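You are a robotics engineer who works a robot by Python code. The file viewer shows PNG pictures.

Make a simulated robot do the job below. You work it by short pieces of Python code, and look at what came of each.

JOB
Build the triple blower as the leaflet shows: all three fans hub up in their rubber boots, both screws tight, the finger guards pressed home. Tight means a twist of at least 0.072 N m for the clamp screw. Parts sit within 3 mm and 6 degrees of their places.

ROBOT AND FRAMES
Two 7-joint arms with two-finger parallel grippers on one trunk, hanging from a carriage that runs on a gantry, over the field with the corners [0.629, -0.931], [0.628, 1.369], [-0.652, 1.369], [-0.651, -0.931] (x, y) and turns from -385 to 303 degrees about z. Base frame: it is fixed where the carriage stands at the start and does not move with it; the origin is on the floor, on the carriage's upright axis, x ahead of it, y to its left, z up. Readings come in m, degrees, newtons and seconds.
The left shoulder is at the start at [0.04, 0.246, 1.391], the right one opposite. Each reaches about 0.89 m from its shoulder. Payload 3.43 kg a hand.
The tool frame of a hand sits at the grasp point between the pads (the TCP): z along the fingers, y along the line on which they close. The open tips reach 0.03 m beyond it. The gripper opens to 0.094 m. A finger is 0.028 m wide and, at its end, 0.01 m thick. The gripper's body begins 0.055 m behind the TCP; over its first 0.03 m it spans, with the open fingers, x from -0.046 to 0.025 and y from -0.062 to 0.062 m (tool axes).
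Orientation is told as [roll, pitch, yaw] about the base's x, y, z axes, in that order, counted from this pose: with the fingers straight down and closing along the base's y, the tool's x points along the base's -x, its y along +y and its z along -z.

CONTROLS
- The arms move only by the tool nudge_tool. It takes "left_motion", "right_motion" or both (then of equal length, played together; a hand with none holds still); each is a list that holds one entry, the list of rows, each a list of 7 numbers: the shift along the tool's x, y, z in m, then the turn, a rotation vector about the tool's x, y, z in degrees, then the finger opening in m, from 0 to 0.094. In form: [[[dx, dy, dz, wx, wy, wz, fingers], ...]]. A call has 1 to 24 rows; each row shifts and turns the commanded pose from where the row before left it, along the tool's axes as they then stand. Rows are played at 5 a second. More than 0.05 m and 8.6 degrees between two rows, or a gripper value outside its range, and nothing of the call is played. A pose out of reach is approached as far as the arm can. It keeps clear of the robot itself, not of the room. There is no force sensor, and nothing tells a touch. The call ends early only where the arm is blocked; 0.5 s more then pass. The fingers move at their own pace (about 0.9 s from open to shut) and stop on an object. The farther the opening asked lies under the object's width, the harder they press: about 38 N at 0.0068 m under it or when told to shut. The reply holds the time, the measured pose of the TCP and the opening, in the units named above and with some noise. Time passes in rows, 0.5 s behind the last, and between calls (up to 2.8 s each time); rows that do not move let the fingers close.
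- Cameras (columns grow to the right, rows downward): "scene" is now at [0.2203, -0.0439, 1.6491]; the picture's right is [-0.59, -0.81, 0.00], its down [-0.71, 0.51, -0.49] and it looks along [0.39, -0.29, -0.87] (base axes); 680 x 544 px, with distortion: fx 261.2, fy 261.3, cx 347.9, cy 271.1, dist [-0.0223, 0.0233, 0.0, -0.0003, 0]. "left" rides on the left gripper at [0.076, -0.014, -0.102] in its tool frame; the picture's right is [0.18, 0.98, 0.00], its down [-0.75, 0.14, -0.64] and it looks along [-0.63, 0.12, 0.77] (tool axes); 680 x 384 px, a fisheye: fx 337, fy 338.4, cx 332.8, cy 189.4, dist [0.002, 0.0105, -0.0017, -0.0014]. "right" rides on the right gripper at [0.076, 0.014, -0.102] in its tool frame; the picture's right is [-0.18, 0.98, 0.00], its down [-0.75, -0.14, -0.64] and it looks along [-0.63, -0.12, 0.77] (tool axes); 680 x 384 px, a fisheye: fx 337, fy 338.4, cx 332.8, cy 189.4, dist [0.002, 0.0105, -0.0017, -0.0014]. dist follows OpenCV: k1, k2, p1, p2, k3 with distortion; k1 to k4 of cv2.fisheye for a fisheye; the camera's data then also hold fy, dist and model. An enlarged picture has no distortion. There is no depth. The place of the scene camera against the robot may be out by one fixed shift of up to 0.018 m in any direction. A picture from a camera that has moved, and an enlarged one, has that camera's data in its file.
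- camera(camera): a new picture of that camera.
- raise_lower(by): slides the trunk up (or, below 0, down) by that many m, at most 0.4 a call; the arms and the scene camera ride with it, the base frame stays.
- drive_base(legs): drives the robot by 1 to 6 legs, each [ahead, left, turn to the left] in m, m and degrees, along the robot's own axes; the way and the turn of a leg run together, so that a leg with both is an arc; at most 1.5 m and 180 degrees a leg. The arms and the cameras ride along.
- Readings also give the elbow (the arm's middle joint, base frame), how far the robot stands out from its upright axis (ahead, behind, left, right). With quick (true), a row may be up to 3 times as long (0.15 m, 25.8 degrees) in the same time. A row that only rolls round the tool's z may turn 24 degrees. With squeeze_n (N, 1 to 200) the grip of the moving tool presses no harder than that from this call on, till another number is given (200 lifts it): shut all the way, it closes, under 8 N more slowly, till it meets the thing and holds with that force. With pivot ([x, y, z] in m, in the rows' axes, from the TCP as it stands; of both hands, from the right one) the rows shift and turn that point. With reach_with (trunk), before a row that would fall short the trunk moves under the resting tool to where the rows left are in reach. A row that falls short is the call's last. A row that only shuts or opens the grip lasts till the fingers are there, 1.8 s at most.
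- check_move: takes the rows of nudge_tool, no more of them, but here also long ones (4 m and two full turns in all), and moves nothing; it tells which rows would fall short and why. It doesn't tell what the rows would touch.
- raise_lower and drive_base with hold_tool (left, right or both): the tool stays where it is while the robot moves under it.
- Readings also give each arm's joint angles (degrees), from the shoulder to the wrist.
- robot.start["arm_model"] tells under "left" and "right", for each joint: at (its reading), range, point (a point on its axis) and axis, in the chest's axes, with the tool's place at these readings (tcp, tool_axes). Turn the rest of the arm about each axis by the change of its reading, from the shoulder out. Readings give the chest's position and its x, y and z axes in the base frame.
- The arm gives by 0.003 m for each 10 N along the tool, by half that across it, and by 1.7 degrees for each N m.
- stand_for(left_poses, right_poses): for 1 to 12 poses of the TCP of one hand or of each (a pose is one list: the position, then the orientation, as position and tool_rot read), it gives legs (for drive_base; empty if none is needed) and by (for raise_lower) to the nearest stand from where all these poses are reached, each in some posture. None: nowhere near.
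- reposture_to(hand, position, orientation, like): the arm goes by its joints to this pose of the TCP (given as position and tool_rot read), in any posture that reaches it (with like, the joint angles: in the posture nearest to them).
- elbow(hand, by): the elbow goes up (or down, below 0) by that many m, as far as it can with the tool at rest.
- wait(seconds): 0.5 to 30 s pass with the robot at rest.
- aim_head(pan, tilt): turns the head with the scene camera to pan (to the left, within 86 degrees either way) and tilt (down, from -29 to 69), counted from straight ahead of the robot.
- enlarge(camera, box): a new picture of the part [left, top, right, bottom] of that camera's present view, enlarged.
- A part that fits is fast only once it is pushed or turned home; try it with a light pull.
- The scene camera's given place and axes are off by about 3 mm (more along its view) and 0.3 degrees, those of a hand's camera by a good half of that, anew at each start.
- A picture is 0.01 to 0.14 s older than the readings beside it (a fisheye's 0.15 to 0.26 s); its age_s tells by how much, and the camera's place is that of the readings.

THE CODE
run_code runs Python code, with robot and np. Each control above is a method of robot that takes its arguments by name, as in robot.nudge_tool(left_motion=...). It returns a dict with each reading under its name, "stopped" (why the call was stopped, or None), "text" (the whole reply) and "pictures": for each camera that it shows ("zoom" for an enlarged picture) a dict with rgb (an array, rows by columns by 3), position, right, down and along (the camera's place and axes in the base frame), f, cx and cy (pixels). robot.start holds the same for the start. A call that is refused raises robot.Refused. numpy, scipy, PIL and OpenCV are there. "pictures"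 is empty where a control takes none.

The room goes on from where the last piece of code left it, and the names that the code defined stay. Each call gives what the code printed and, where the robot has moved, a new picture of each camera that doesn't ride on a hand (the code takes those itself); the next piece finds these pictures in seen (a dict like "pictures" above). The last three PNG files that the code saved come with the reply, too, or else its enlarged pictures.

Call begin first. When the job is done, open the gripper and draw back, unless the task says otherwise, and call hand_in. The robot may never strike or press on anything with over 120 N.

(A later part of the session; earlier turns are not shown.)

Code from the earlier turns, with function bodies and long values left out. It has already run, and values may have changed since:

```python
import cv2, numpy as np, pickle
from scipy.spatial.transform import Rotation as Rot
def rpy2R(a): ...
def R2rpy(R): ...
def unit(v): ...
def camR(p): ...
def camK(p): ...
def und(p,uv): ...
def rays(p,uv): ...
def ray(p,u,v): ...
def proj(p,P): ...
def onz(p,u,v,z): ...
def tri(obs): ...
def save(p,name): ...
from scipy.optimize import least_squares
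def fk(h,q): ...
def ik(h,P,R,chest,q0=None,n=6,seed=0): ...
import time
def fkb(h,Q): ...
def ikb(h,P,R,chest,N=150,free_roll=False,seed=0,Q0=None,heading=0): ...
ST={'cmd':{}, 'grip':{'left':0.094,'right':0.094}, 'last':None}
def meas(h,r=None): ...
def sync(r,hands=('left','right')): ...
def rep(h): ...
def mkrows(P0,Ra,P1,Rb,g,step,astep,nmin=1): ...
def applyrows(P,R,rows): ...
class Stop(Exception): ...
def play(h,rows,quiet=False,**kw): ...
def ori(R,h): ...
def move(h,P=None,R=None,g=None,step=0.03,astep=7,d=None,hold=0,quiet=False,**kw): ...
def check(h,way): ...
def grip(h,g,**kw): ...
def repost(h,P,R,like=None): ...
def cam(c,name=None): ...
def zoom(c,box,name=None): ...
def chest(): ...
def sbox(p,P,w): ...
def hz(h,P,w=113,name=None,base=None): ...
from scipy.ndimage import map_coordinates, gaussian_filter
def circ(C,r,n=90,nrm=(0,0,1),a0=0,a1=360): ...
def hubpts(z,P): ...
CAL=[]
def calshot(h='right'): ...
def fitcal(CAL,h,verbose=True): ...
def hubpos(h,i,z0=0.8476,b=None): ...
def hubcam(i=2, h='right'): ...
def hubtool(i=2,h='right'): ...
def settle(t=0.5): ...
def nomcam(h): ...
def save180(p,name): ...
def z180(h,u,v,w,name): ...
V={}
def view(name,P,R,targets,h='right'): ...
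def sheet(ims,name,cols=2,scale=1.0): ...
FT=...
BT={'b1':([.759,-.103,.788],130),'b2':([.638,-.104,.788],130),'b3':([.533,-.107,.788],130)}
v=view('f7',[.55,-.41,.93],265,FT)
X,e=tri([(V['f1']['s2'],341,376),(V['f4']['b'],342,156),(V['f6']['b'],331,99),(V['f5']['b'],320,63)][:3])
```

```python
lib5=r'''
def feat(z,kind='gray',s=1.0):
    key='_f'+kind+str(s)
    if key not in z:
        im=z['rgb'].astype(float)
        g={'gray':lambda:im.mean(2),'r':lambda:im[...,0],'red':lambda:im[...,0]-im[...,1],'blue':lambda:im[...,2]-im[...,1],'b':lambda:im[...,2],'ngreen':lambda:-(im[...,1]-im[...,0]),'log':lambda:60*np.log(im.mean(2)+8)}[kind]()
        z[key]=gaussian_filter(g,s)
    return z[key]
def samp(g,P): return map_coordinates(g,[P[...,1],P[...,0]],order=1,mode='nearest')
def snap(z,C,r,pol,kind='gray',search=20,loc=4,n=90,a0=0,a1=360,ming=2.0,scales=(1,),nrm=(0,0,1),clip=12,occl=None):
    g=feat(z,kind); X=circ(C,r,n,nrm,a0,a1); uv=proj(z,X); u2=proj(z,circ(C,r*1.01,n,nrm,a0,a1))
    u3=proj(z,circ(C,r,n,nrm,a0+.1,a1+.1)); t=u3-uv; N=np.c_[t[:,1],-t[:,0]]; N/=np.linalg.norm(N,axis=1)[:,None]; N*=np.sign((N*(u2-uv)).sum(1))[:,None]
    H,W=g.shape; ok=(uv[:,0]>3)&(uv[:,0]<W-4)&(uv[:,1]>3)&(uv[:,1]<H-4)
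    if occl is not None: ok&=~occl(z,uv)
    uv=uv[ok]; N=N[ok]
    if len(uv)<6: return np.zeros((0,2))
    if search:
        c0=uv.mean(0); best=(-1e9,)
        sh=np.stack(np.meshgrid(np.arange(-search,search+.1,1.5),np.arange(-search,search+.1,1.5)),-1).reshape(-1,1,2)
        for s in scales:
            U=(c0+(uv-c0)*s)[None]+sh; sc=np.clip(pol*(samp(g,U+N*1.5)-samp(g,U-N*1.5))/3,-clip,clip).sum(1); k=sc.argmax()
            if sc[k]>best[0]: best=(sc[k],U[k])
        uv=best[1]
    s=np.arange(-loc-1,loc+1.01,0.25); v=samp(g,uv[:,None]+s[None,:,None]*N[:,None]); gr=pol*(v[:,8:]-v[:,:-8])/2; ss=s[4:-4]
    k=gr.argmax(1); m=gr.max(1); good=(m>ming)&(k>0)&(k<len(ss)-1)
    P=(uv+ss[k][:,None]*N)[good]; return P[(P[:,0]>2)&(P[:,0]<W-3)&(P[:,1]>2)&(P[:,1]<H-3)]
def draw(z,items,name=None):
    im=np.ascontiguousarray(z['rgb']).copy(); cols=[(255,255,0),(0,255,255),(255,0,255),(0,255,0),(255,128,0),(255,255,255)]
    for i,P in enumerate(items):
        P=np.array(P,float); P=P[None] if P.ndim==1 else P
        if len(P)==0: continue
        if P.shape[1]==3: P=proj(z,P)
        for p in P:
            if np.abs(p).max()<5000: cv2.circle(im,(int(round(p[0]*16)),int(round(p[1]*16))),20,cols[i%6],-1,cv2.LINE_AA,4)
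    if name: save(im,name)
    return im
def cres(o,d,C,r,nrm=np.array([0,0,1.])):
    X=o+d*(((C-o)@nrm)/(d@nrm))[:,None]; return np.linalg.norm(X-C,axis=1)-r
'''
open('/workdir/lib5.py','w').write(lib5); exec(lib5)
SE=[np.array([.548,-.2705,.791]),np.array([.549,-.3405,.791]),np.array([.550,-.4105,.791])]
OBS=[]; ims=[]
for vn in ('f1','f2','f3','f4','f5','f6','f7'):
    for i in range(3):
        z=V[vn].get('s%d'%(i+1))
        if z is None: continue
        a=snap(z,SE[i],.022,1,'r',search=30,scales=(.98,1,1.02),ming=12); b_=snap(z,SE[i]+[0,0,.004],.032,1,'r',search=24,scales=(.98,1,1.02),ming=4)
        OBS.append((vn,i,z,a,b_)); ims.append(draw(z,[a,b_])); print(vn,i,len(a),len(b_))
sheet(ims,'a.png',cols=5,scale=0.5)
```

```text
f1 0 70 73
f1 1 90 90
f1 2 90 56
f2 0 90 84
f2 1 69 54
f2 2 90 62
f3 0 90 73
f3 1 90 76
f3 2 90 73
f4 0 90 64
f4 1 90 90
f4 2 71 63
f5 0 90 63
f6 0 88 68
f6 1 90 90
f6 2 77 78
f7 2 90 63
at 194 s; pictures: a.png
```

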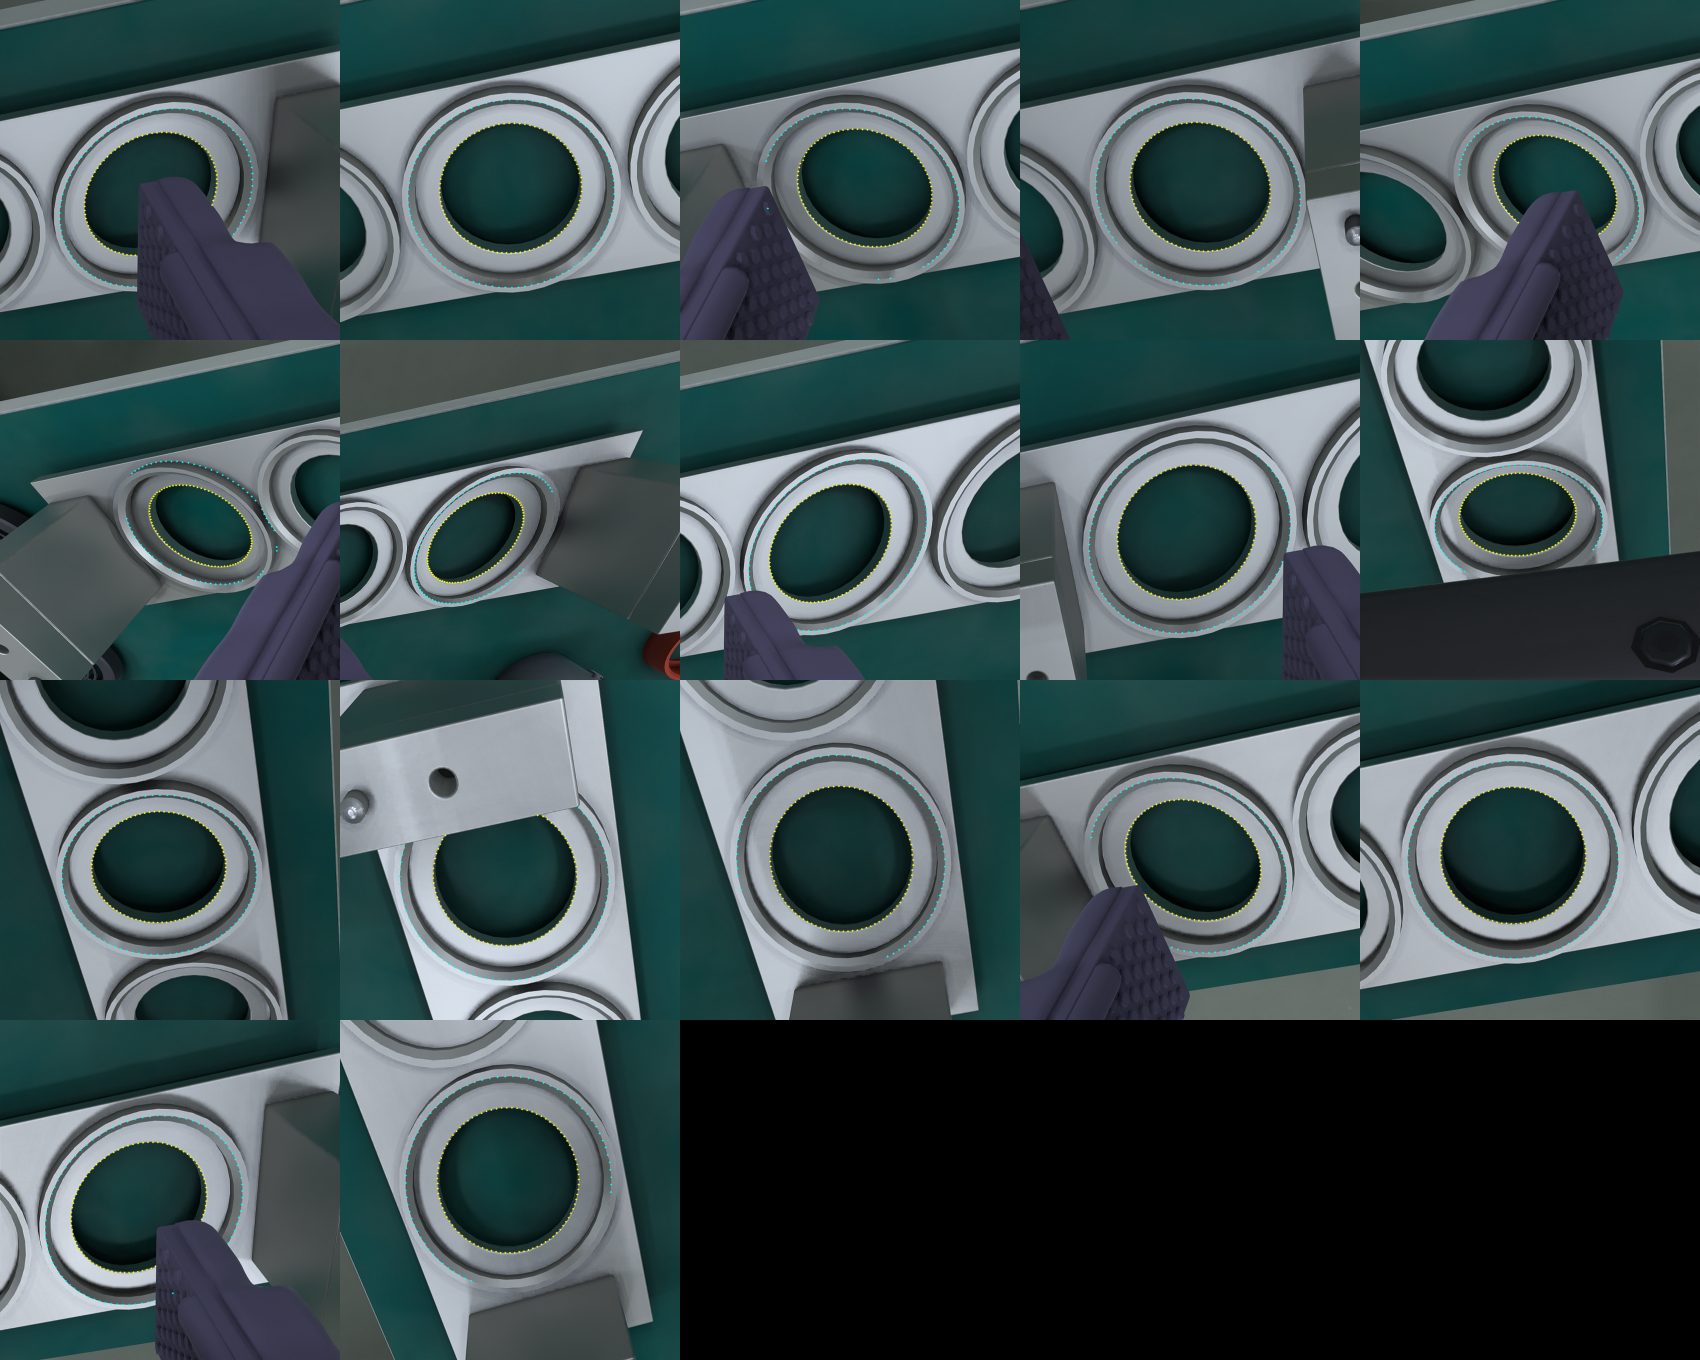

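```python
PTOBS=[('hL','f2',V['f2']['pL'],323,442),('hL','f5',V['f5']['pL'],304.5,414),('hL','f1',V['f1']['pL'],314,436),('hR','f3',V['f3']['pR'],386,434),('hR','f7',V['f7']['pR'],327,374),
 ('pL','f2',V['f2']['pL'],300,321),('pL','f5',V['f5']['pL'],478,425),('pL','f1',V['f1']['pL'],372,342),('pR','f3',V['f3']['pR'],424,617),('pR','f7',V['f7']['pR'],500,372)]
vids=['f1','f2','f3','f4','f5','f6','f7']+sorted({id(c[4]) for c in CAL})
def prep(z,pts): return (z['position'],rays(z,pts),z['tool'][1])
DS=[(vids.index(vn),i,prep(z,a),prep(z,b_)) for vn,i,z,a,b_ in OBS if not (vn=='f2' and i==2)]
DH=[(vids.index(id(c[4])),c[2],prep(c[3],c[5])) for c in CAL]
DP=[(n,vids.index(vn),prep(z,[[u,v]])) for n,vn,z,u,v in PTOBS]
def adj(pr,x,k):
    o,d,R=pr; w=x[32+6*k:38+6*k]
    dR=Rot.from_rotvec(np.radians(R@x[3:6]+w[3:])).as_matrix()
    return o*1000+R@x[:3]+w[:3], d@dR.T
def f(x):
    out=[]; C=x[6:9]; yw=np.radians(x[9]); ax=np.array([np.sin(yw),-np.cos(yw),0]); sx=np.array([np.cos(yw),np.sin(yw),0])
    for k,i,a,b_ in DS:
        Ci=C+ax*x[10]*(i-1)
        out.append(cres(*adj(a,x,k),Ci,x[11])/0.15/3); out.append(cres(*adj(b_,x,k),Ci+[0,0,x[13]],x[12])/0.15/4)
    for k,i,a in DH: out.append(cres(*adj(a,x,k),np.r_[x[14+2*i:16+2*i],x[20]],x[21])/0.1/3)
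    for n,k,a in DP:
        sg=-1 if n[1]=='L' else 1; X=C+ax*sg*x[22]+[0,0,x[23]] if n[0]=='h' else C+sg*(ax*x[24]+sx*x[25])+[0,0,x[26]]
        o,d=adj(a,x,k); d=d[0]; e=(X-o)-d*((X-o)@d); out.append(e/0.15)
    W=x[32:].reshape(-1,6); out.append((W[:,:3]/0.8).ravel()); out.append((W[:,3:]/0.06).ravel()); out.append(x[:3]/1.7); out.append(x[3:6]/.3); out.append(x[27:32])
    return np.concatenate(out)
x0=np.r_[np.zeros(6),549,-340.5,791,0.8,70,22,32,4,661.3,-193.9,691.3,-297.4,666,-410.3,847.6,13.5,117,71,117,18,78,np.zeros(5),np.zeros(6*len(vids))]
t0=time.time(); s=least_squares(f,x0,loss='soft_l1',f_scale=1.5,max_nfev=25); x=s.x; print(time.time()-t0,s.cost)
print('mount',x[:6]); print('frame C',x[6:9],'yaw',x[9],'pitch',x[10],'hole r',x[11],'rim r,dz',x[12:14]); print('hubs',x[14:22]); print('post hole',x[22:24],'pin',x[24:27])
W=x[32:].reshape(-1,6); print(W.std(0)); print(np.round(W[:7],2))
XB=x.copy()
```

```text
17.383582830429077 64.55600260282647
mount [ 0.2397  1.472   0.0114  0.0967 -0.1338 -0.0651]
frame C [ 549.294  -340.2825  793.4805] yaw 1.1224715895348116 pitch 69.63730619982077 hole r 22.00707332314928 rim r,dz [31.3724  6.1602]
hubs [ 660.9711 -194.1251  691.2075 -297.1267  666.1807 -410.054   848.5898   13.4436]
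post hole [117.5245  70.0835] pin [117.492   17.9361  76.6144]
[0.579  0.5296 0.5996 0.0153 0.0166 0.0296]
[[ 0.68  0.78 -0.87  0.01  0.01 -0.01]
 [ 0.16 -0.24  0.45 -0.02 -0.05  0.01]
 [-0.26 -0.31 -0.57  0.01  0.04 -0.01]
 [ 0.05 -0.08 -0.78  0.01 -0.01  0.01]
 [-0.49  0.03  0.89  0.    0.01 -0.  ]
 [-0.29 -0.45 -0.13  0.   -0.    0.01]
 [ 0.19  0.37  1.28 -0.01  0.    0.  ]]
at 194 s; pictures: none, as the robot has not moved
```

```python
lib5+=r'''
MOUNT={'right':np.array([0.24,1.47,0.0,0.097,-0.134,-0.065]),'left':np.zeros(6)}
def fix(p,h):
    if h=='scene' or p.get('fixed'): return p
    x=MOUNT[h]; o,Rc=nomcam(h); R=meas(h)[1]; Rp=camR(p)@Rc.T
    # mean of the two noisy orientations
    R=R@Rot.from_rotvec(0.5*Rot.from_matrix(R.T@Rp).as_rotvec()).as_matrix() if Rot.from_matrix(R.T@Rp).magnitude()<0.01 else Rp
    tcp=p['position']-R@o
    p['position']=tcp+R@(o+x[:3]/1000); M=R@Rot.from_rotvec(np.radians(x[3:])).as_matrix()@Rc
    p['right'],p['down'],p['along']=M[:,0],M[:,1],M[:,2]; p['tcp']=tcp; p['R']=R; p['fixed']=True; return p
def cam(c,name=None):
    p=dict(robot.camera(camera=c)['pictures'][c])
    if name: save(p,name)
    if c!='scene': p['tool']=meas(c)
    return fix(p,c)
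def zoom(c,box,name=None):
    p=dict(robot.enlarge(camera=c,box=[int(round(b)) for b in box])['pictures']['zoom'])
    if name: save(p,name)
    if c!='scene': p['tool']=meas(c)
    return fix(p,c)
def fakebase(h):
    # camera data without taking a picture
    P,R=meas(h); o,Rc=nomcam(h); M=R@Rc
    return dict(position=P+R@o,right=M[:,0],down=M[:,1],along=M[:,2],f=337.,fy=338.4,cx=332.8,cy=189.4,dist=np.array([0.002,0.0105,-0.0017,-0.0014]),model='fisheye',rgb=np.zeros((384,680,3),np.uint8))
def hz(h,P,w=113,name=None,base=None):
    base=base or (fakebase(h) if h!='scene' else cam(h)); u,v=proj(base,P); H,W=base['rgb'].shape[:2]
    u=np.clip(u,w/2,W-w/2); v=np.clip(v,w/2,H-w/2)
    return zoom(h,[u-w/2,v-w/2,u+w/2,v+w/2],name)
def fitT(items,free=(0,1,2),fs=0.12):
    # items: (pic,pts,C,r[,nrm]); one common shift; returns shift, rms (mm), n
    D=[(it[0]['position'],rays(it[0],it[1]),np.array(it[2]),it[3])+tuple(it[4:]) for it in items if len(it[1])]
    def T(x): t=np.zeros(3); t[list(free)]=x/1000; return t
    f=lambda x: np.concatenate([cres(d[0],d[1],d[2]+T(x),*d[3:]) for d in D])*1000
    s=least_squares(f,np.zeros(len(free)),loss='cauchy',f_scale=fs); e=f(s.x); inl=np.abs(e)<0.3
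    return T(s.x), float(np.sqrt(np.mean(e[inl]**2))), int(inl.sum()), len(e)
'''
open('/workdir/lib5.py','w').write(lib5); exec(lib5)
FC=np.array([549.29,-340.28,793.48])/1000; FY=1.12; FAX=np.array([np.sin(np.radians(FY)),-np.cos(np.radians(FY)),0]); FSX=np.array([np.cos(np.radians(FY)),np.sin(np.radians(FY)),0])
SE=[FC+FAX*0.06964*(i-1) for i in range(3)]
move('right',[.56,-.30,.94],180,quiet=True)
v=view('b1',[.60,-.12,.92],90,BT) if 0 else None
move('right',[.58,-.2,.94],90,quiet=True)
v=view('b1',[.585,-.13,.90],90,BT)
v=view('b2',[.53,-.11,.88],5,BT)
v=view('b3',[.63,-.105,.90],5,BT)
v=view('b4',[.73,-.115,.90],30,BT); rep('right')
sheet([V[k]['b'] for k in ('b1','b2','b3','b4')],'a.png')
sheet([V['b2']['b3'],V['b3']['b2'],V['b4']['b1'],V['b1']['b2']],'b.png')
```

```text
right t209.1 pos [ 0.7273 -0.1164  0.9019] rpy [0.1, -0.2, 30.0] w 0.094 dev mm [-2.7 -1.4  1.9] deg [ 0.2 -0.1  0. ] q [ 57  15 -94  81 -71 -29 121]
at 209 s; pictures: scene, a.png, b.png
```

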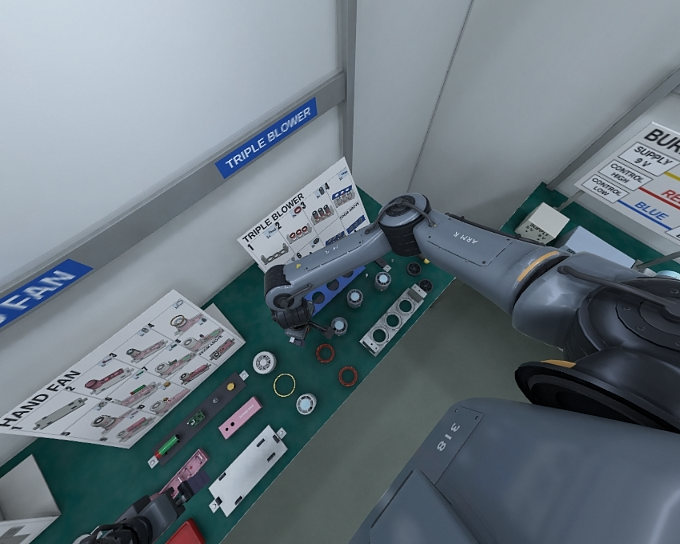

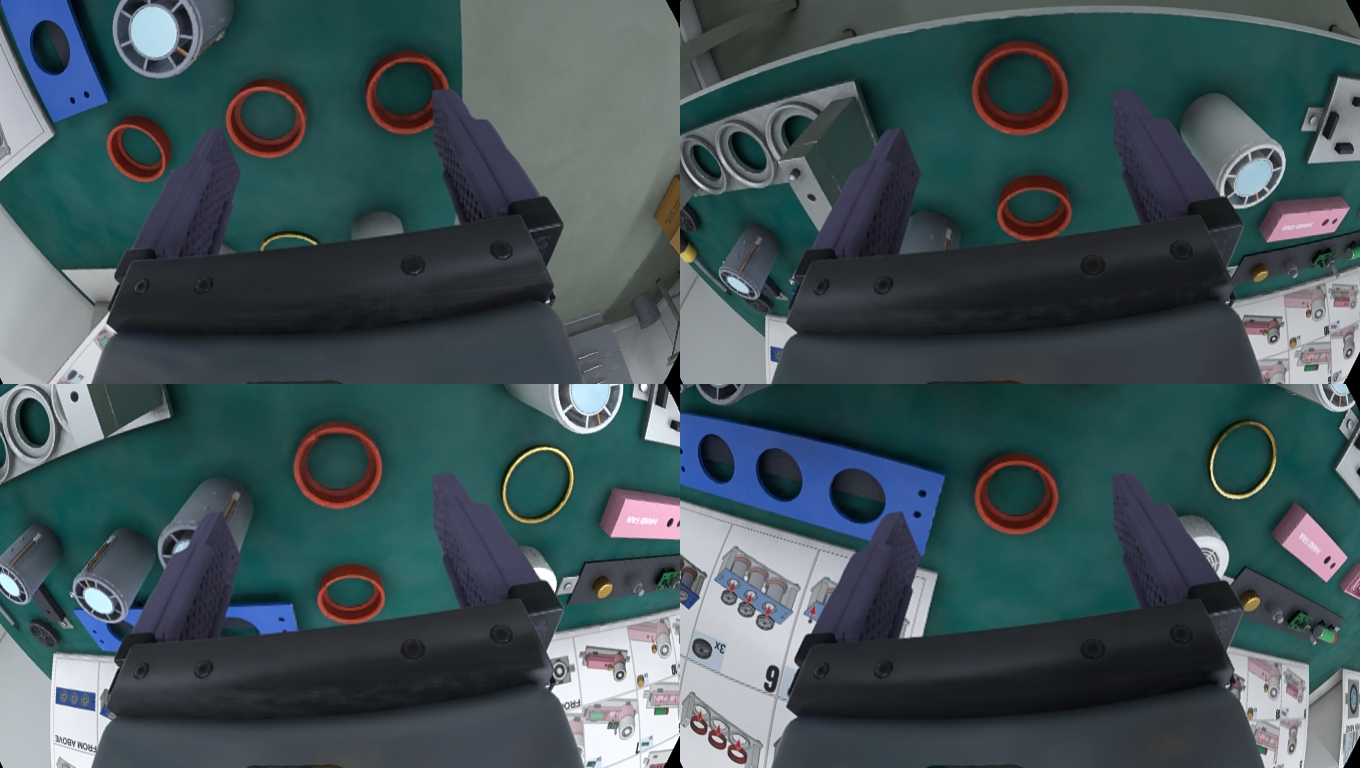

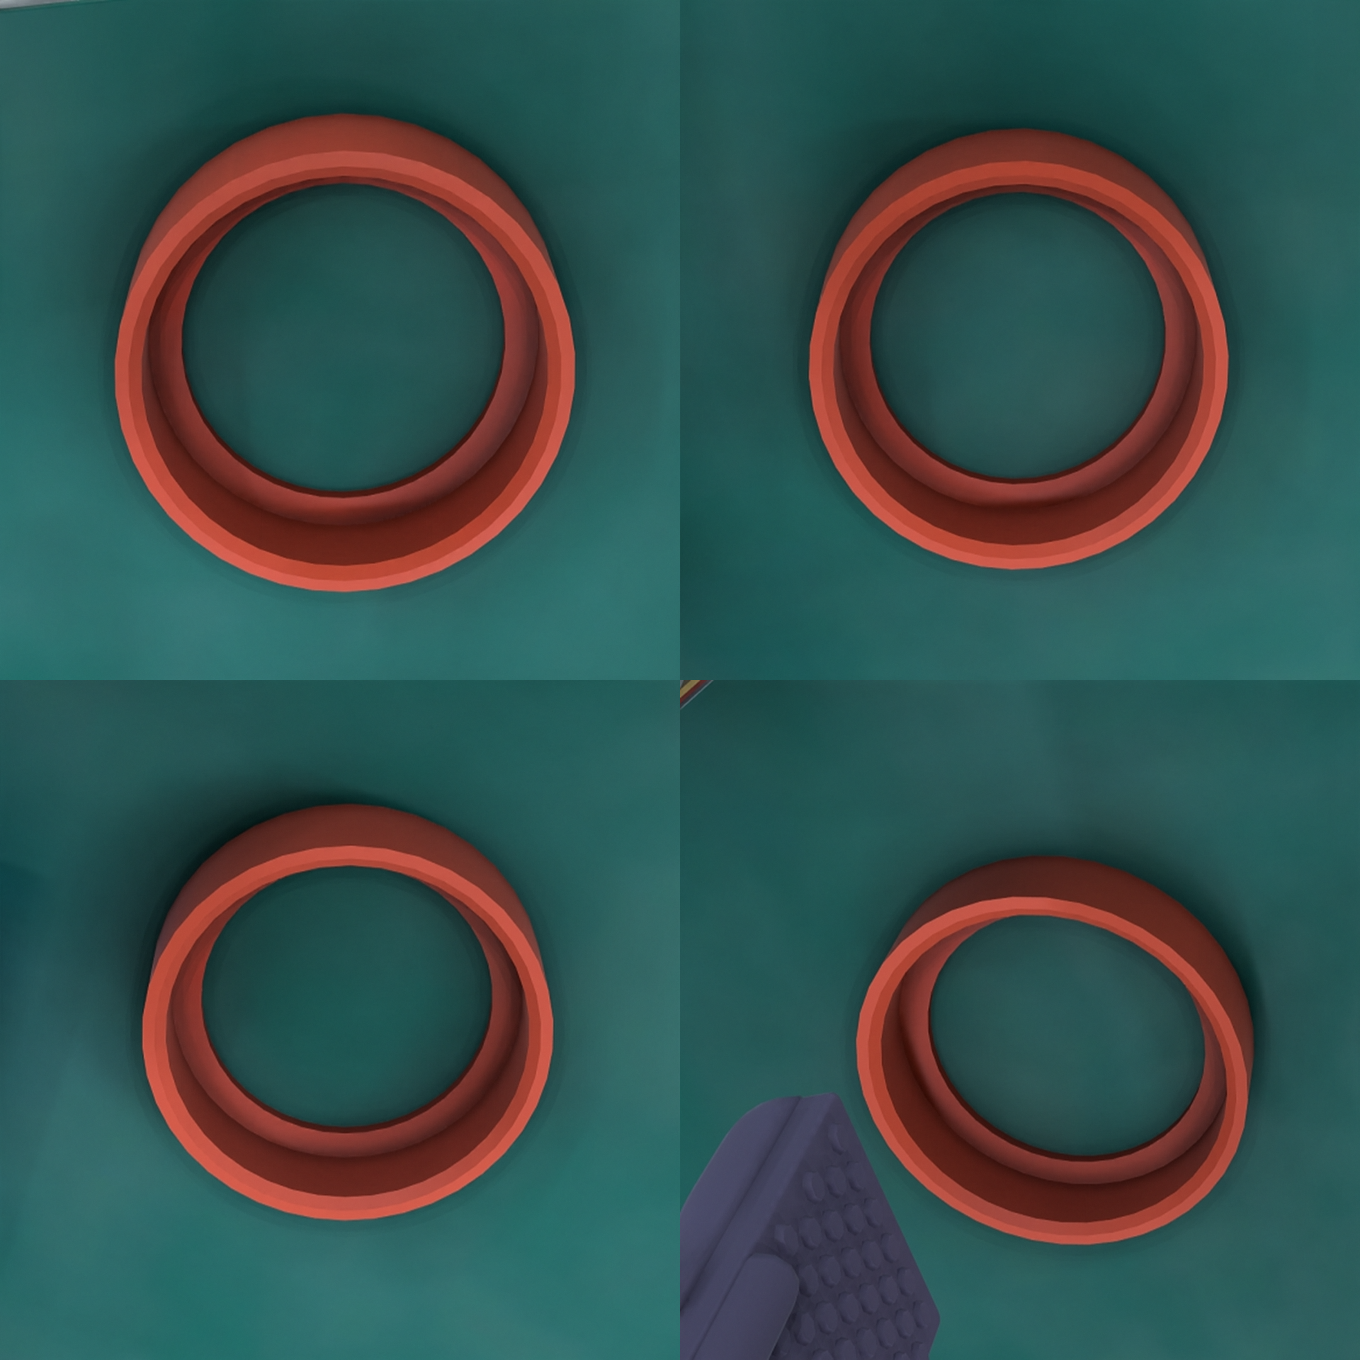

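```python
BO=[np.array([.759,-.103,.793]),np.array([.638,-.104,.793]),np.array([.533,-.107,.793])]
def camaz(z,C): d=z['position']-C; return np.degrees(np.arctan2(d[1],d[0]))
O=[];ims=[]
for vn,bs in (('b1',(0,1,2)),('b2',(1,2)),('b3',(0,1)),('b4',(0,))):
    for i in bs:
        z=V[vn]['b%d'%(i+1)]; az=camaz(z,BO[i])
        a=snap(z,BO[i],.028,-1,'r',search=45,scales=(.96,.98,1,1.02,1.04),ming=4,clip=8); O.append([vn,i,z,a]); ims.append(draw(z,[a]))
sheet(ims,'a.png',cols=4,scale=.5)
vn_=['b1','b2','b3','b4']
def f(x):
    out=[cres(z['position']*1000+x[8+3*vn_.index(vn):11+3*vn_.index(vn)],rays(z,a),np.r_[x[2*i:2*i+2],x[6]],x[7])/.3 for vn,i,z,a in O]
    return np.concatenate(out+[x[8:]/.7])
s=least_squares(f,np.r_[759,-103,638,-104,533,-107,793,28,np.zeros(12)],loss='soft_l1'); print(s.x, np.std(s.fun)*.3)
```

```text
[ 755.4798 -102.1433  635.9305 -103.4982  533.7435 -106.3794  796.3021   28.8529   -0.2088   -1.6217    0.4043    1.1161    0.0836    0.1965
   -0.3338    0.1224   -1.0618   -0.0924    0.5639    0.0453] 0.1204632282083482
at 209 s; pictures: a.png
```

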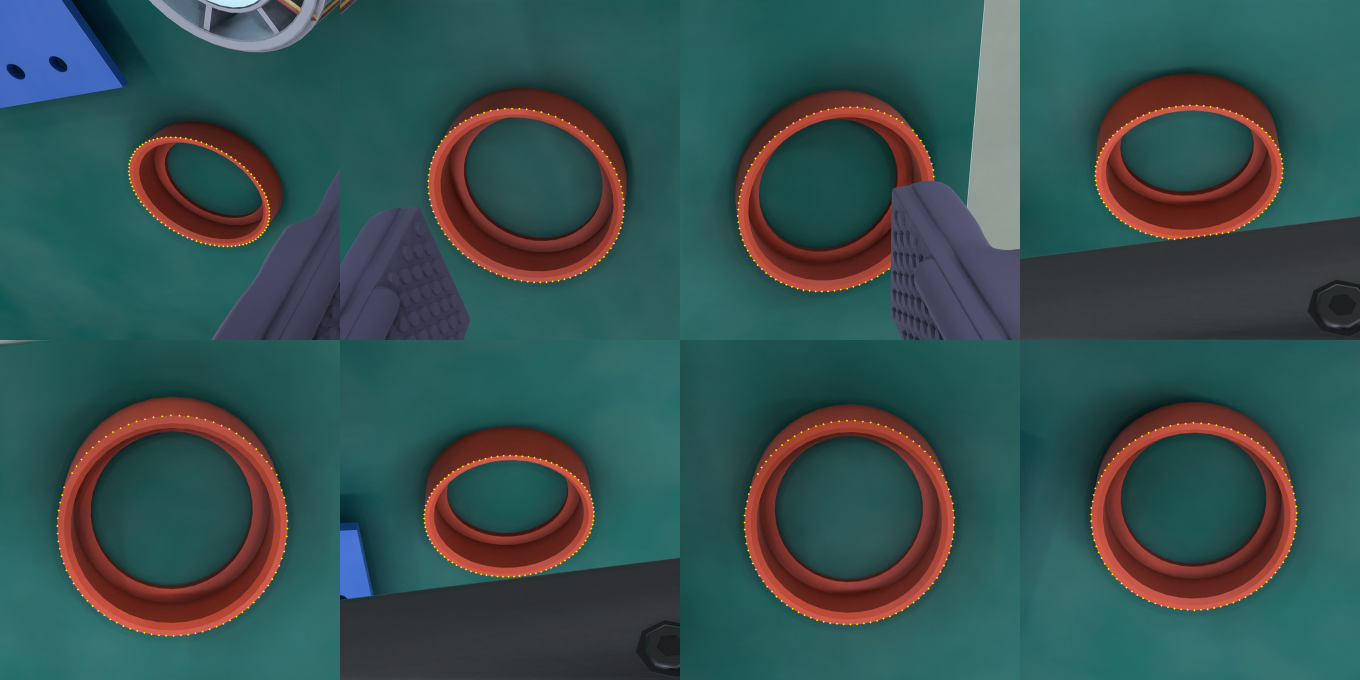

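```python
BO=[np.array([.7555,-.1021,.7963]),np.array([.6359,-.1035,.7963]),np.array([.5337,-.1064,.7963])]; BR=.02885
for vn,i in (('b2',2),('b3',0),('b2',1),('b4',0)):
    z=V[vn]['b%d'%(i+1)]; a=snap(z,BO[i],BR,-1,'r',search=20,ming=4,clip=8); t,rms,n,N=fitT([(z,a,BO[i],BR)]); C=BO[i]+t; az=camaz(z,C)
    b_=snap(z,C-[0,0,.017],BR,-1,'red',search=0,loc=12,a0=az-50,a1=az+50,n=30); t2,rms2,n2,_=fitT([(z,b_,C-[0,0,.017],BR)],free=(2,))
    print(t*1000,rms,n,'height',17-t2[2]*1000,rms2,n2)
zR=zoom('right',[400,60,513,173]); zL=zoom('right',[160,100,273,213])
sheet([zL,zR],'a.png')
```

```text
[-1.1275 -0.0589 -0.065 ] 0.04947159312169742 89 height 14.872247742528085 0.036907276075240046 30
[ 0.1426 -0.1981  1.2343] 0.045614654856023965 90 height 14.913191849702253 0.04321581465721511 30
[-1.1713 -0.0748 -0.0519] 0.04925289269009357 82 height 14.89057674272842 0.04081854590252039 30
[ 0.0713 -0.6065 -0.0551] 0.04056926667058678 89 height 14.874906862057909 0.031147770375861226 30
at 209 s; pictures: a.png
```

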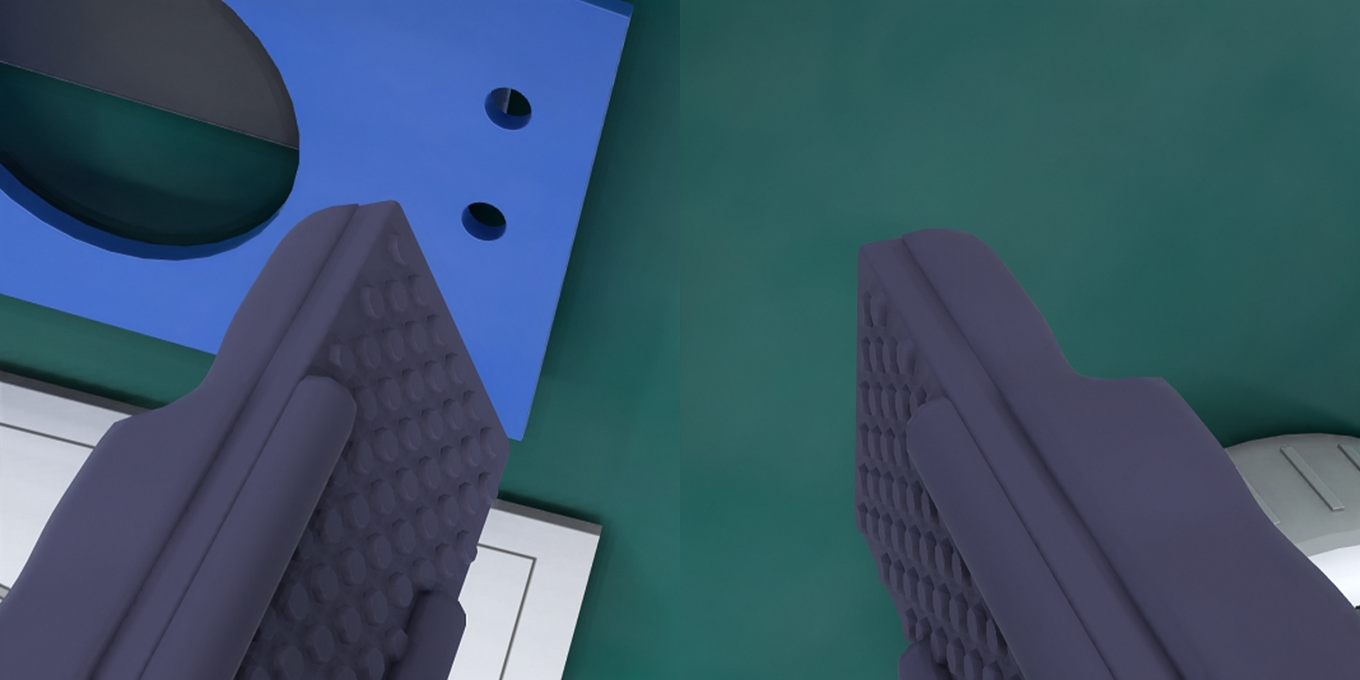

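```python
def toolray(z,u,v):
    o,d=ray(z,u,v); return z['R'].T@(o-z['tcp']), z['R'].T@d
for z,sg,pts in ((zL,-1,[(398,203),(508,442),(356,405),(312,377),(425,595)]),(zR,1,[(181,246),(178,528),(229,425),(262,398),(222,660)])):
    for uv in pts:
        o,d=toolray(z,*uv); print(sg,uv,[np.round((o+d*(sg*y-o[1])/d[1])*1000,1) for y in (.047,.048,.049)])
```

```text
-1 (398, 203) [array([ 14.3, -47. ,  26.8]), array([ 13.3, -48. ,  28.9]), array([ 12.3, -49. ,  30.9])]
-1 (508, 442) [array([-11.6, -47. ,  26.9]), array([-13. , -48. ,  28.9]), array([-14.4, -49. ,  31. ])]
-1 (356, 405) [array([  8.4, -47. ,   5.6]), array([  7.4, -48. ,   7.3]), array([  6.3, -49. ,   9.1])]
-1 (312, 377) [array([ 13.8, -47. ,   1.9]), array([ 12.8, -48. ,   3.6]), array([ 11.8, -49. ,   5.3])]
-1 (425, 595) [array([ -8. , -47. ,   1.5]), array([ -9.3, -48. ,   3.1]), array([-10.7, -49. ,   4.8])]
1 (181, 246) [array([14.4, 47. , 27.7]), array([12.4, 48. , 31.8]), array([10.5, 49. , 35.9])]
1 (178, 528) [array([-13.4,  47. ,  26.9]), array([-16.2,  48. ,  31. ]), array([-19.1,  49. ,  35.1])]
1 (229, 425) [array([ 6.5, 47. , 11.3]), array([ 4.3, 48. , 14.9]), array([ 2.1, 49. , 18.5])]
1 (262, 398) [array([13.3, 47. ,  3.1]), array([11.3, 48. ,  6.5]), array([ 9.4, 49. ,  9.8])]
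1 (222, 660) [array([-16.6,  47. ,  10.5]), array([-19.5,  48. ,  14. ]), array([-22.5,  49. ,  17.6])]
at 209 s; pictures: none, as the robot has not moved
```

```python
MOUNT['right'][2]=1.4
dz=np.array([0,0,.0014]); FC=FC-dz; SE=[s_-dz for s_ in SE]; BO=[b_-dz for b_ in BO]
HUB=[np.r_[XB[14+2*i:16+2*i],XB[20]]/1000-dz for i in range(3)]; HR=.01344
lib6=r'''
def purple(z,uv):
    im=z['rgb'].astype(float)
    if '_pm' not in z:
        m=((im[...,2]>im[...,1]*1.17)&(im[...,0]>im[...,1]*0.97)&(im[...,2]>im[...,0]*1.05)).astype(np.uint8)
        m=cv2.morphologyEx(m,cv2.MORPH_OPEN,np.ones((7,7),np.uint8)); z['_pm']=cv2.dilate(m,np.ones((13,13),np.uint8))
    u=np.clip(np.round(uv).astype(int),0,679); return z['_pm'][u[:,1],u[:,0]]>0
def autow(h,C,r,pad=1.35):
    b=fakebase(h); return float(np.clip(2*r*pad/np.linalg.norm(C-b['position'])*337,60,380))
def locc(z,C,r,pol,kind,search=30,ming=4,clip=8,scales=(.98,1,1.02),free=(0,1,2),**kw):
    a=snap(z,C,r,pol,kind,search=search,ming=ming,clip=clip,scales=scales,occl=purple,**kw); t,rms,n,N=fitT([(z,a,C,r)],free); C=C+t
    a=snap(z,C,r,pol,kind,search=0,loc=3,ming=ming,occl=purple,**kw); t,rms,n,N=fitT([(z,a,C,r)],free)
    return C+t,rms,n,a
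def locboot(C,h='right'):
    z=hz(h,C,autow(h,C,BR)); C,rms,n,a=locc(z,np.array(C),BR,-1,'r'); ST['img']=draw(z,[a]); return C,z,rms,n
def servo(h,fn,tol=.0005,ztol=.0012,it=6,gain=1.0,maxd=.012):
    for k in range(it):
        settle(); d,info=fn(); print('  servo',k,np.round(d*1000,2),info)
        if np.linalg.norm(d[:2])<tol and abs(d[2])<ztol: return d
        if np.abs(d).max()>maxd: raise Stop('servo error too large')
        if k<it-1: move(h,d=d*gain*np.array([1,1,1 if abs(d[2])>ztol/2 else 0]),quiet=True,step=.01)
    return d
'''
open('/workdir/lib6.py','w').write(lib6); exec(lib6)
move('right',[.70,-.10,.93],60,quiet=True)
move('right',BO[2]+[0,0,.12],90+FY,g=.078,quiet=True)
move('right',BO[2]+[0,0,.040])
def fb(i,hgt):
    def fn():
        C,z,rms,n=locboot(BO[i]); return C+[0,0,hgt]-z['tcp'],(round(rms,3),n)
    return fn
servo('right',fb(2,.040),tol=.0007)
save(ST['img'],'a.png'); cam('right','b.png');
```

```text
right t213.3 pos [ 0.533  -0.1068  0.8378] rpy [-0.1, 0.0, 91.3] w 0.0779 dev mm [-0.7 -0.4  2.9] deg [ 0.  -0.1  0.2] q [  54   10 -121   97  -56  -39   83] 
  servo 0 [ 1.52  0.43 -3.24] (0.045, 89)
  servo 1 [ 0.86 -0.43 -0.29] (0.038, 89)
  servo 2 [0.19 0.38 0.67] (0.045, 89)
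at 216 s; pictures: scene, a.png, b.png
```

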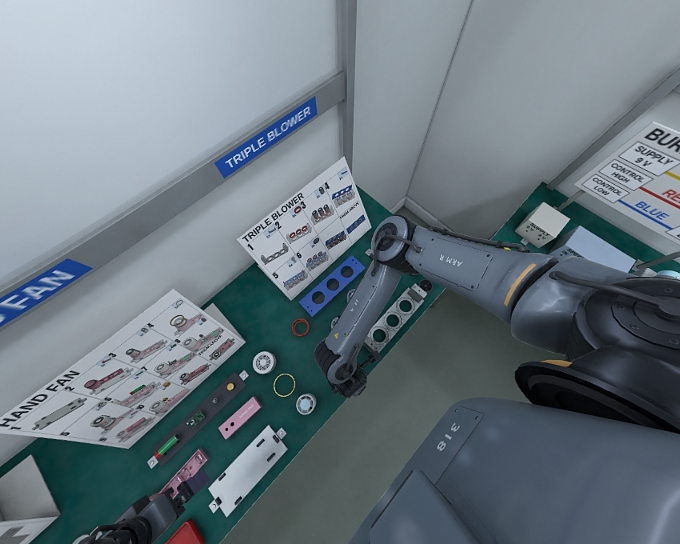

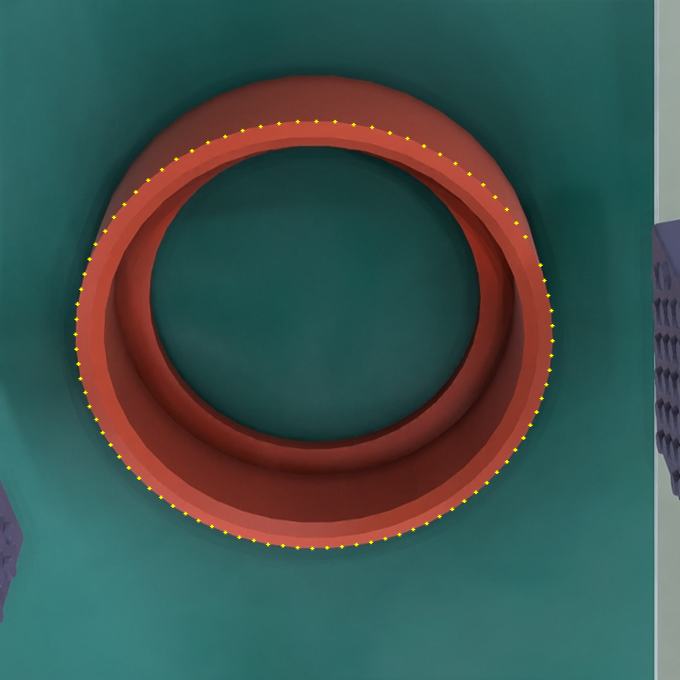

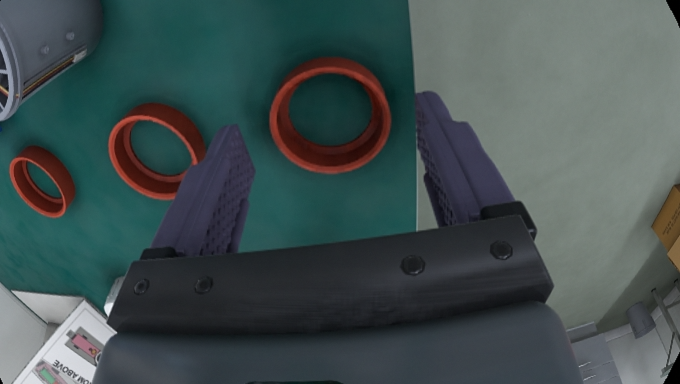

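```python
move('right',d=[0,0,-.017],step=.006,quiet=True)
servo('right',fb(2,.0225),tol=.0009,ztol=.0007)
grip('right',0.0,squeeze_n=15); settle()
C,z,rms,n=locboot(BO[2]); print('in tool',z['R'].T@(C-z['tcp'])*1000,rms,n)
move('right',d=[0,0,.03],step=.01); settle()
C,z,rms,n=locboot(BO[2]+[0,0,.03]); HELD=z['R'].T@(C-z['tcp']); print('in tool',HELD*1000,rms,n)
save(ST['img'],'a.png'); cam('right','b.png');
```

```text
servo 0 [-0.04  1.24  0.86] (0.039, 88)
  servo 1 [ 1.35 -0.09 -1.18] (0.041, 89)
  servo 2 [-0.04 -0.13 -0.11] (0.055, 90)
right t220.8 pos [ 0.5348 -0.1059  0.816 ] rpy [-0.1, 0.0, 91.4] w 0.0567 dev mm [-2.6 -0.7  1.7] deg [ 0.  -0.1  0.3] q [  52   10 -122   93  -52  -39   79] 
in tool [ 0.1752 -0.451  21.8818] 0.04863930645097922 73
right t222.3 pos [ 0.5357 -0.1055  0.8472] rpy [0.0, -0.1, 91.3] w 0.0567 dev mm [-1.7 -0.3  2.9] deg [0.1 0.  0.2] q [  55   11 -120   98  -58  -40   83] 
in tool [ 0.178  -0.4686 21.8959] 0.05173170389193981 61
at 223 s; pictures: scene, a.png, b.png
```

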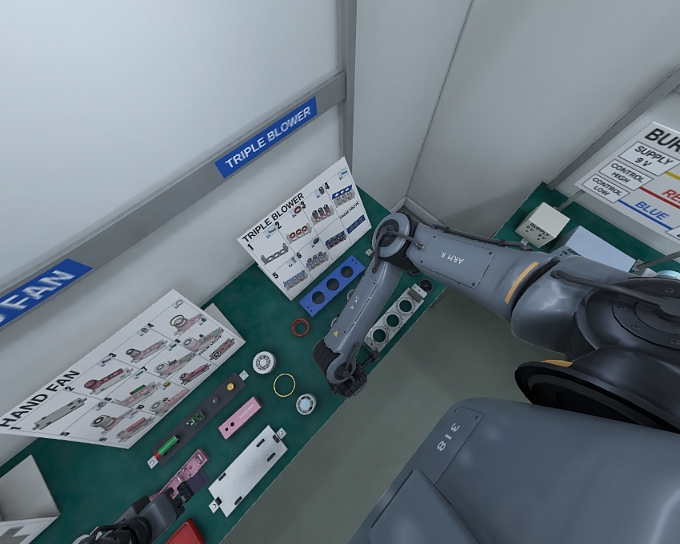

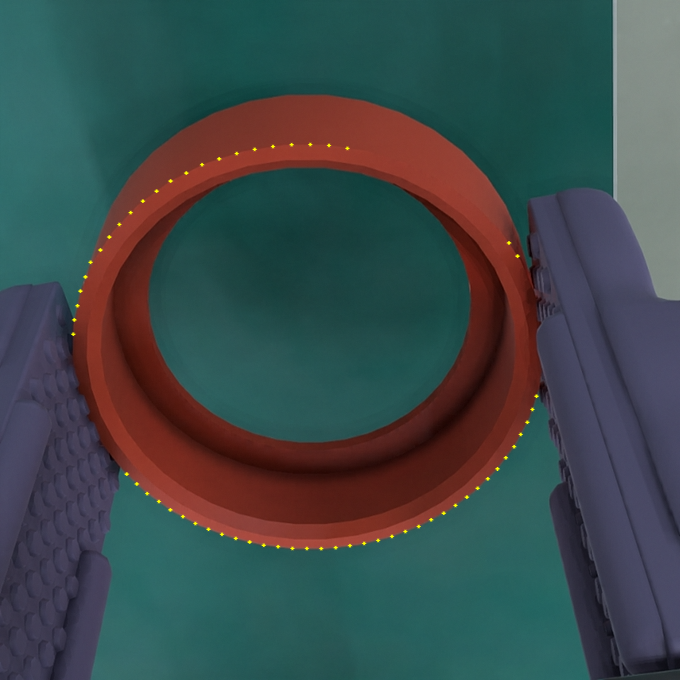

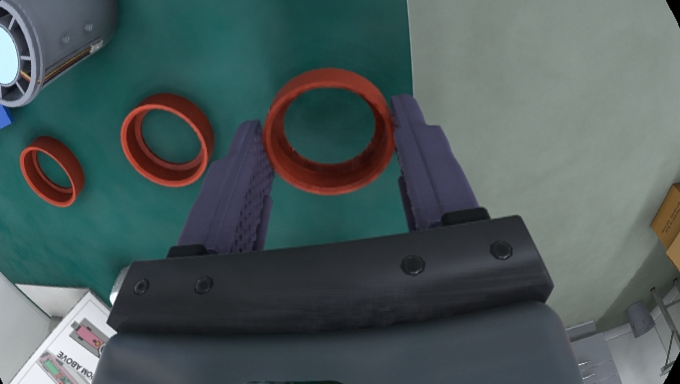

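```python
lib6+=r'''
def redmask(z,uv):
    im=z['rgb'].astype(float)
    if '_rm' not in z:
        m=((im[...,0]>im[...,1]*1.5)&(im[...,0]>30)).astype(np.uint8); m=cv2.morphologyEx(m,cv2.MORPH_OPEN,np.ones((3,3),np.uint8)); z['_rm']=cv2.dilate(m,np.ones((11,11),np.uint8))
    u=np.clip(np.round(uv).astype(int),0,679); return z['_rm'][u[:,1],u[:,0]]>0
def occ2(z,uv): return redmask(z,uv)|purple(z,uv)
def locset(zs,circs,search=5,step=1.0,occl=occ2,t0=None,free=(0,1,2),zsearch=3):
    # circs: (C,r,pol,kind,dict(a0,a1,ming)); coarse 3-D search of one shift, then fine fit
    t=np.zeros(3) if t0 is None else np.array(t0,float)
    if search:
        gx=np.arange(-search,search+.01,step); gz=np.arange(-zsearch,zsearch+.01,1.5) if 2 in free else np.array([0.])
        G=np.stack(np.meshgrid(gx/2,gx/2,gz) if False else np.meshgrid(np.arange(-search,search+.01,step/2),np.arange(-search,search+.01,step/2),gz),-1).reshape(-1,3)/1000; sc=np.zeros(len(G))
        for z in zs:
            for C,r,pol,kind,kw in circs:
                g=feat(z,kind,1.6); a0,a1=kw.get('a0',0),kw.get('a1',360); n=int(max(8,(a1-a0)/8))
                X=circ(C+t,r,n,a0=a0,a1=a1); uv=proj(z,X); u2=proj(z,circ(C+t,r*1.01,n,a0=a0,a1=a1)); tt=proj(z,circ(C+t,r,n,a0=a0+.1,a1=a1+.1))-uv
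                N=np.c_[tt[:,1],-tt[:,0]]; N/=np.linalg.norm(N,axis=1)[:,None]; N*=np.sign((N*(u2-uv)).sum(1))[:,None]
                ok=(uv>-30).all(1)&(uv<710).all(1)
                if not ok.any(): continue
                U=proj(z,(X[ok][None]+G[:,None]).reshape(-1,3)).reshape(len(G),-1,2); N=N[ok]
                v=np.clip(pol*(samp(g,U+N*2)-samp(g,U-N*2))/4,-6,6); vis=(U>3).all(2)&(U<676).all(2)
                if occl is not None: vis&=~occl(z,U.reshape(-1,2)).reshape(vis.shape)
                sc+=(v*vis).sum(1)
        t=t+G[sc.argmax()]
    for loc in (4,2.5):
        items=[]
        for z in zs:
            for C,r,pol,kind,kw in circs:
                a0,a1=kw.get('a0',0),kw.get('a1',360)
                items.append((z,snap(z,C+t,r,pol,kind,search=0,loc=loc,occl=occl,a0=a0,a1=a1,n=int(max(10,(a1-a0)/3)),ming=kw.get('ming',3)),C+t,r))
        dt,rms,n,N=fitT(items,free); t=t+dt
    ST['imgs']=[draw(z,[it[1] for it in items if it[0] is z]) for z in zs]
    return t,rms,n,N
def seatcircs(ids):
    out=[]
    for i in ids: out+=[(SE[i],.02201,1,'r',{'ming':8}),(SE[i]+[0,0,.00616],.03137,1,'r',{})]
    return out
'''
open('/workdir/lib6.py','w').write(lib6); exec(lib6)
move('right',d=[0,0,.085],quiet=True)
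move('right',SE[0]+[0,0,.14],quiet=True)
def tgt_boot(i,hgt):  # hgt: boot bottom above the plate
    return SE[i]+[0,0,hgt+.0149]
move('right',tgt_boot(0,.02)-ST['cmd']['right'][1]@HELD)
def fs(i,hgt,others=()):
    def fn():
        zs=[hz('right',SE[i]+[0,0,.004],autow('right',SE[i],.033,1.25))]+[hz('right',SE[j],autow('right',SE[j],.033,1.2)) for j in others]
        t,rms,n,N=locset(zs,seatcircs((i,)+tuple(others))); z=zs[0]; ST['z']=z
        return tgt_boot(i,hgt)+t-(z['tcp']+z['R']@HELD),(np.round(t*1000,1),round(rms,3),n,N)
    return fn
servo('right',fs(0,.018,(1,)),tol=.0006)
sheet(ST['imgs'],'a.png'); cam('right','b.png');
```

```text
right t227.3 pos [ 0.5471 -0.2729  0.8495] rpy [-0.1, 0.0, 91.4] w 0.0567 dev mm [-0.4 -2.4  0.6] deg [ 0.  -0.1  0.3] q [  58   40 -124  111  -42  -40   58] 
  servo 0 [ 1.82  1.8  -4.66] (array([ 0.6,  0.6, -2.1]), 0.064, 341, 341)
  servo 1 [ 0.62 -0.36 -0.19] (array([ 0. ,  1.1, -1.4]), 0.051, 329, 329)
  servo 2 [ 0.47 -0.33 -0.31] (array([ 0. ,  0.9, -1.5]), 0.054, 329, 329)
at 230 s; pictures: scene, a.png, b.png
```

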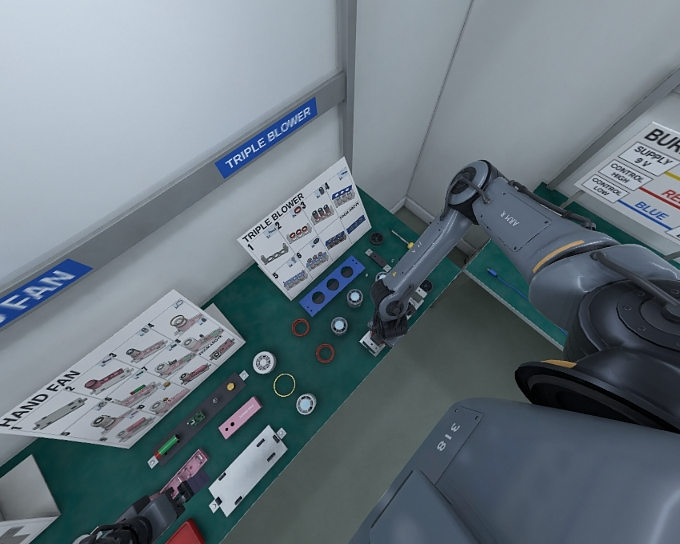

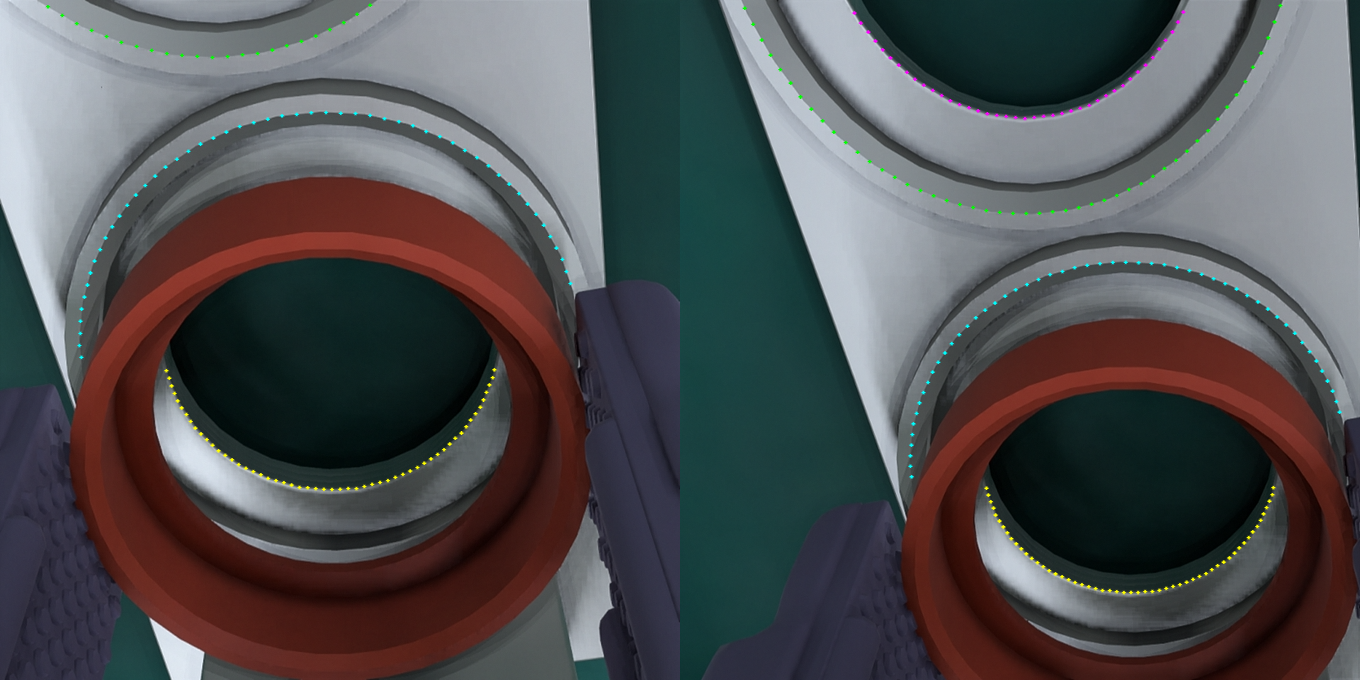

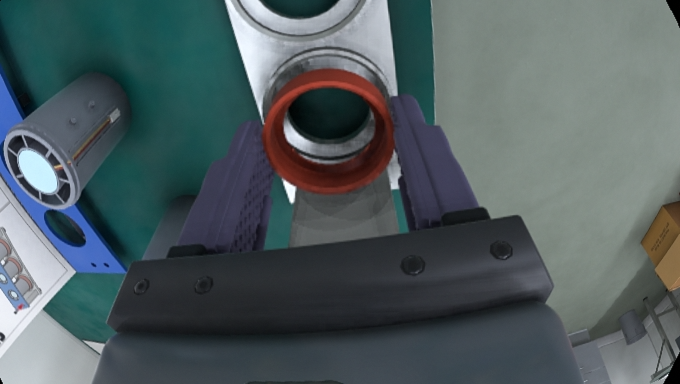

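```python
move('right',d=[0.0003,-0.0002,-.0105],step=.004,quiet=True)
servo('right',fs(0,.0075,(1,)),tol=.0006)
move('right',d=[0,0,-.004],step=.002,quiet=True)
d=servo('right',fs(0,.0035,(1,)),tol=.0007,it=3)
move('right',d=[0,0,d[2]-.0037],step=.002); settle()
print(fs(0,0,(1,))())
C,z,rms,n=locboot(SE[0]+[0,0,.015]); print('in tool',z['R'].T@(C-z['tcp'])*1000,rms,n)
sheet(ST['imgs'],'a.png')
```

```text
servo 0 [-1.64 -0.12 -0.43] (array([-0.7,  1.2, -2.2]), 0.065, 268, 269)
  servo 1 [ 0.33  0.76 -0.29] (array([-0.6,  1.5, -1.8]), 0.067, 292, 292)
  servo 2 [ 1.05 -0.03 -1.28] (array([ 1.7,  0.6, -3. ]), 0.068, 312, 312)
  servo 3 [-0.08 -1.19  0.58] (array([-0.1,  0.8, -1.5]), 0.068, 287, 287)
  servo 4 [-0.07  0.52  0.39] (array([-0. ,  1.2, -0.9]), 0.075, 278, 279)
  servo 0 [ 0.54 -0.38  0.23] (array([ 0.6,  0.1, -1.6]), 0.063, 135, 135)
right t237.5 pos [ 0.548  -0.2703  0.8301] rpy [0.1, 0.0, 91.4] w 0.0565 dev mm [-1.9 -0.5  5.1] deg [-0.   0.1  0.3] q [  56   39 -124  106  -39  -40   56] 
(array([-0.0007, -0.0042, -0.0019]), (array([-1.1, -1.7, -1.1]), 0.099, 120, 122))
in tool [ 0.4682 -0.4626 23.3974] 0.07334558904453278 48
at 238 s; pictures: scene, a.png
```

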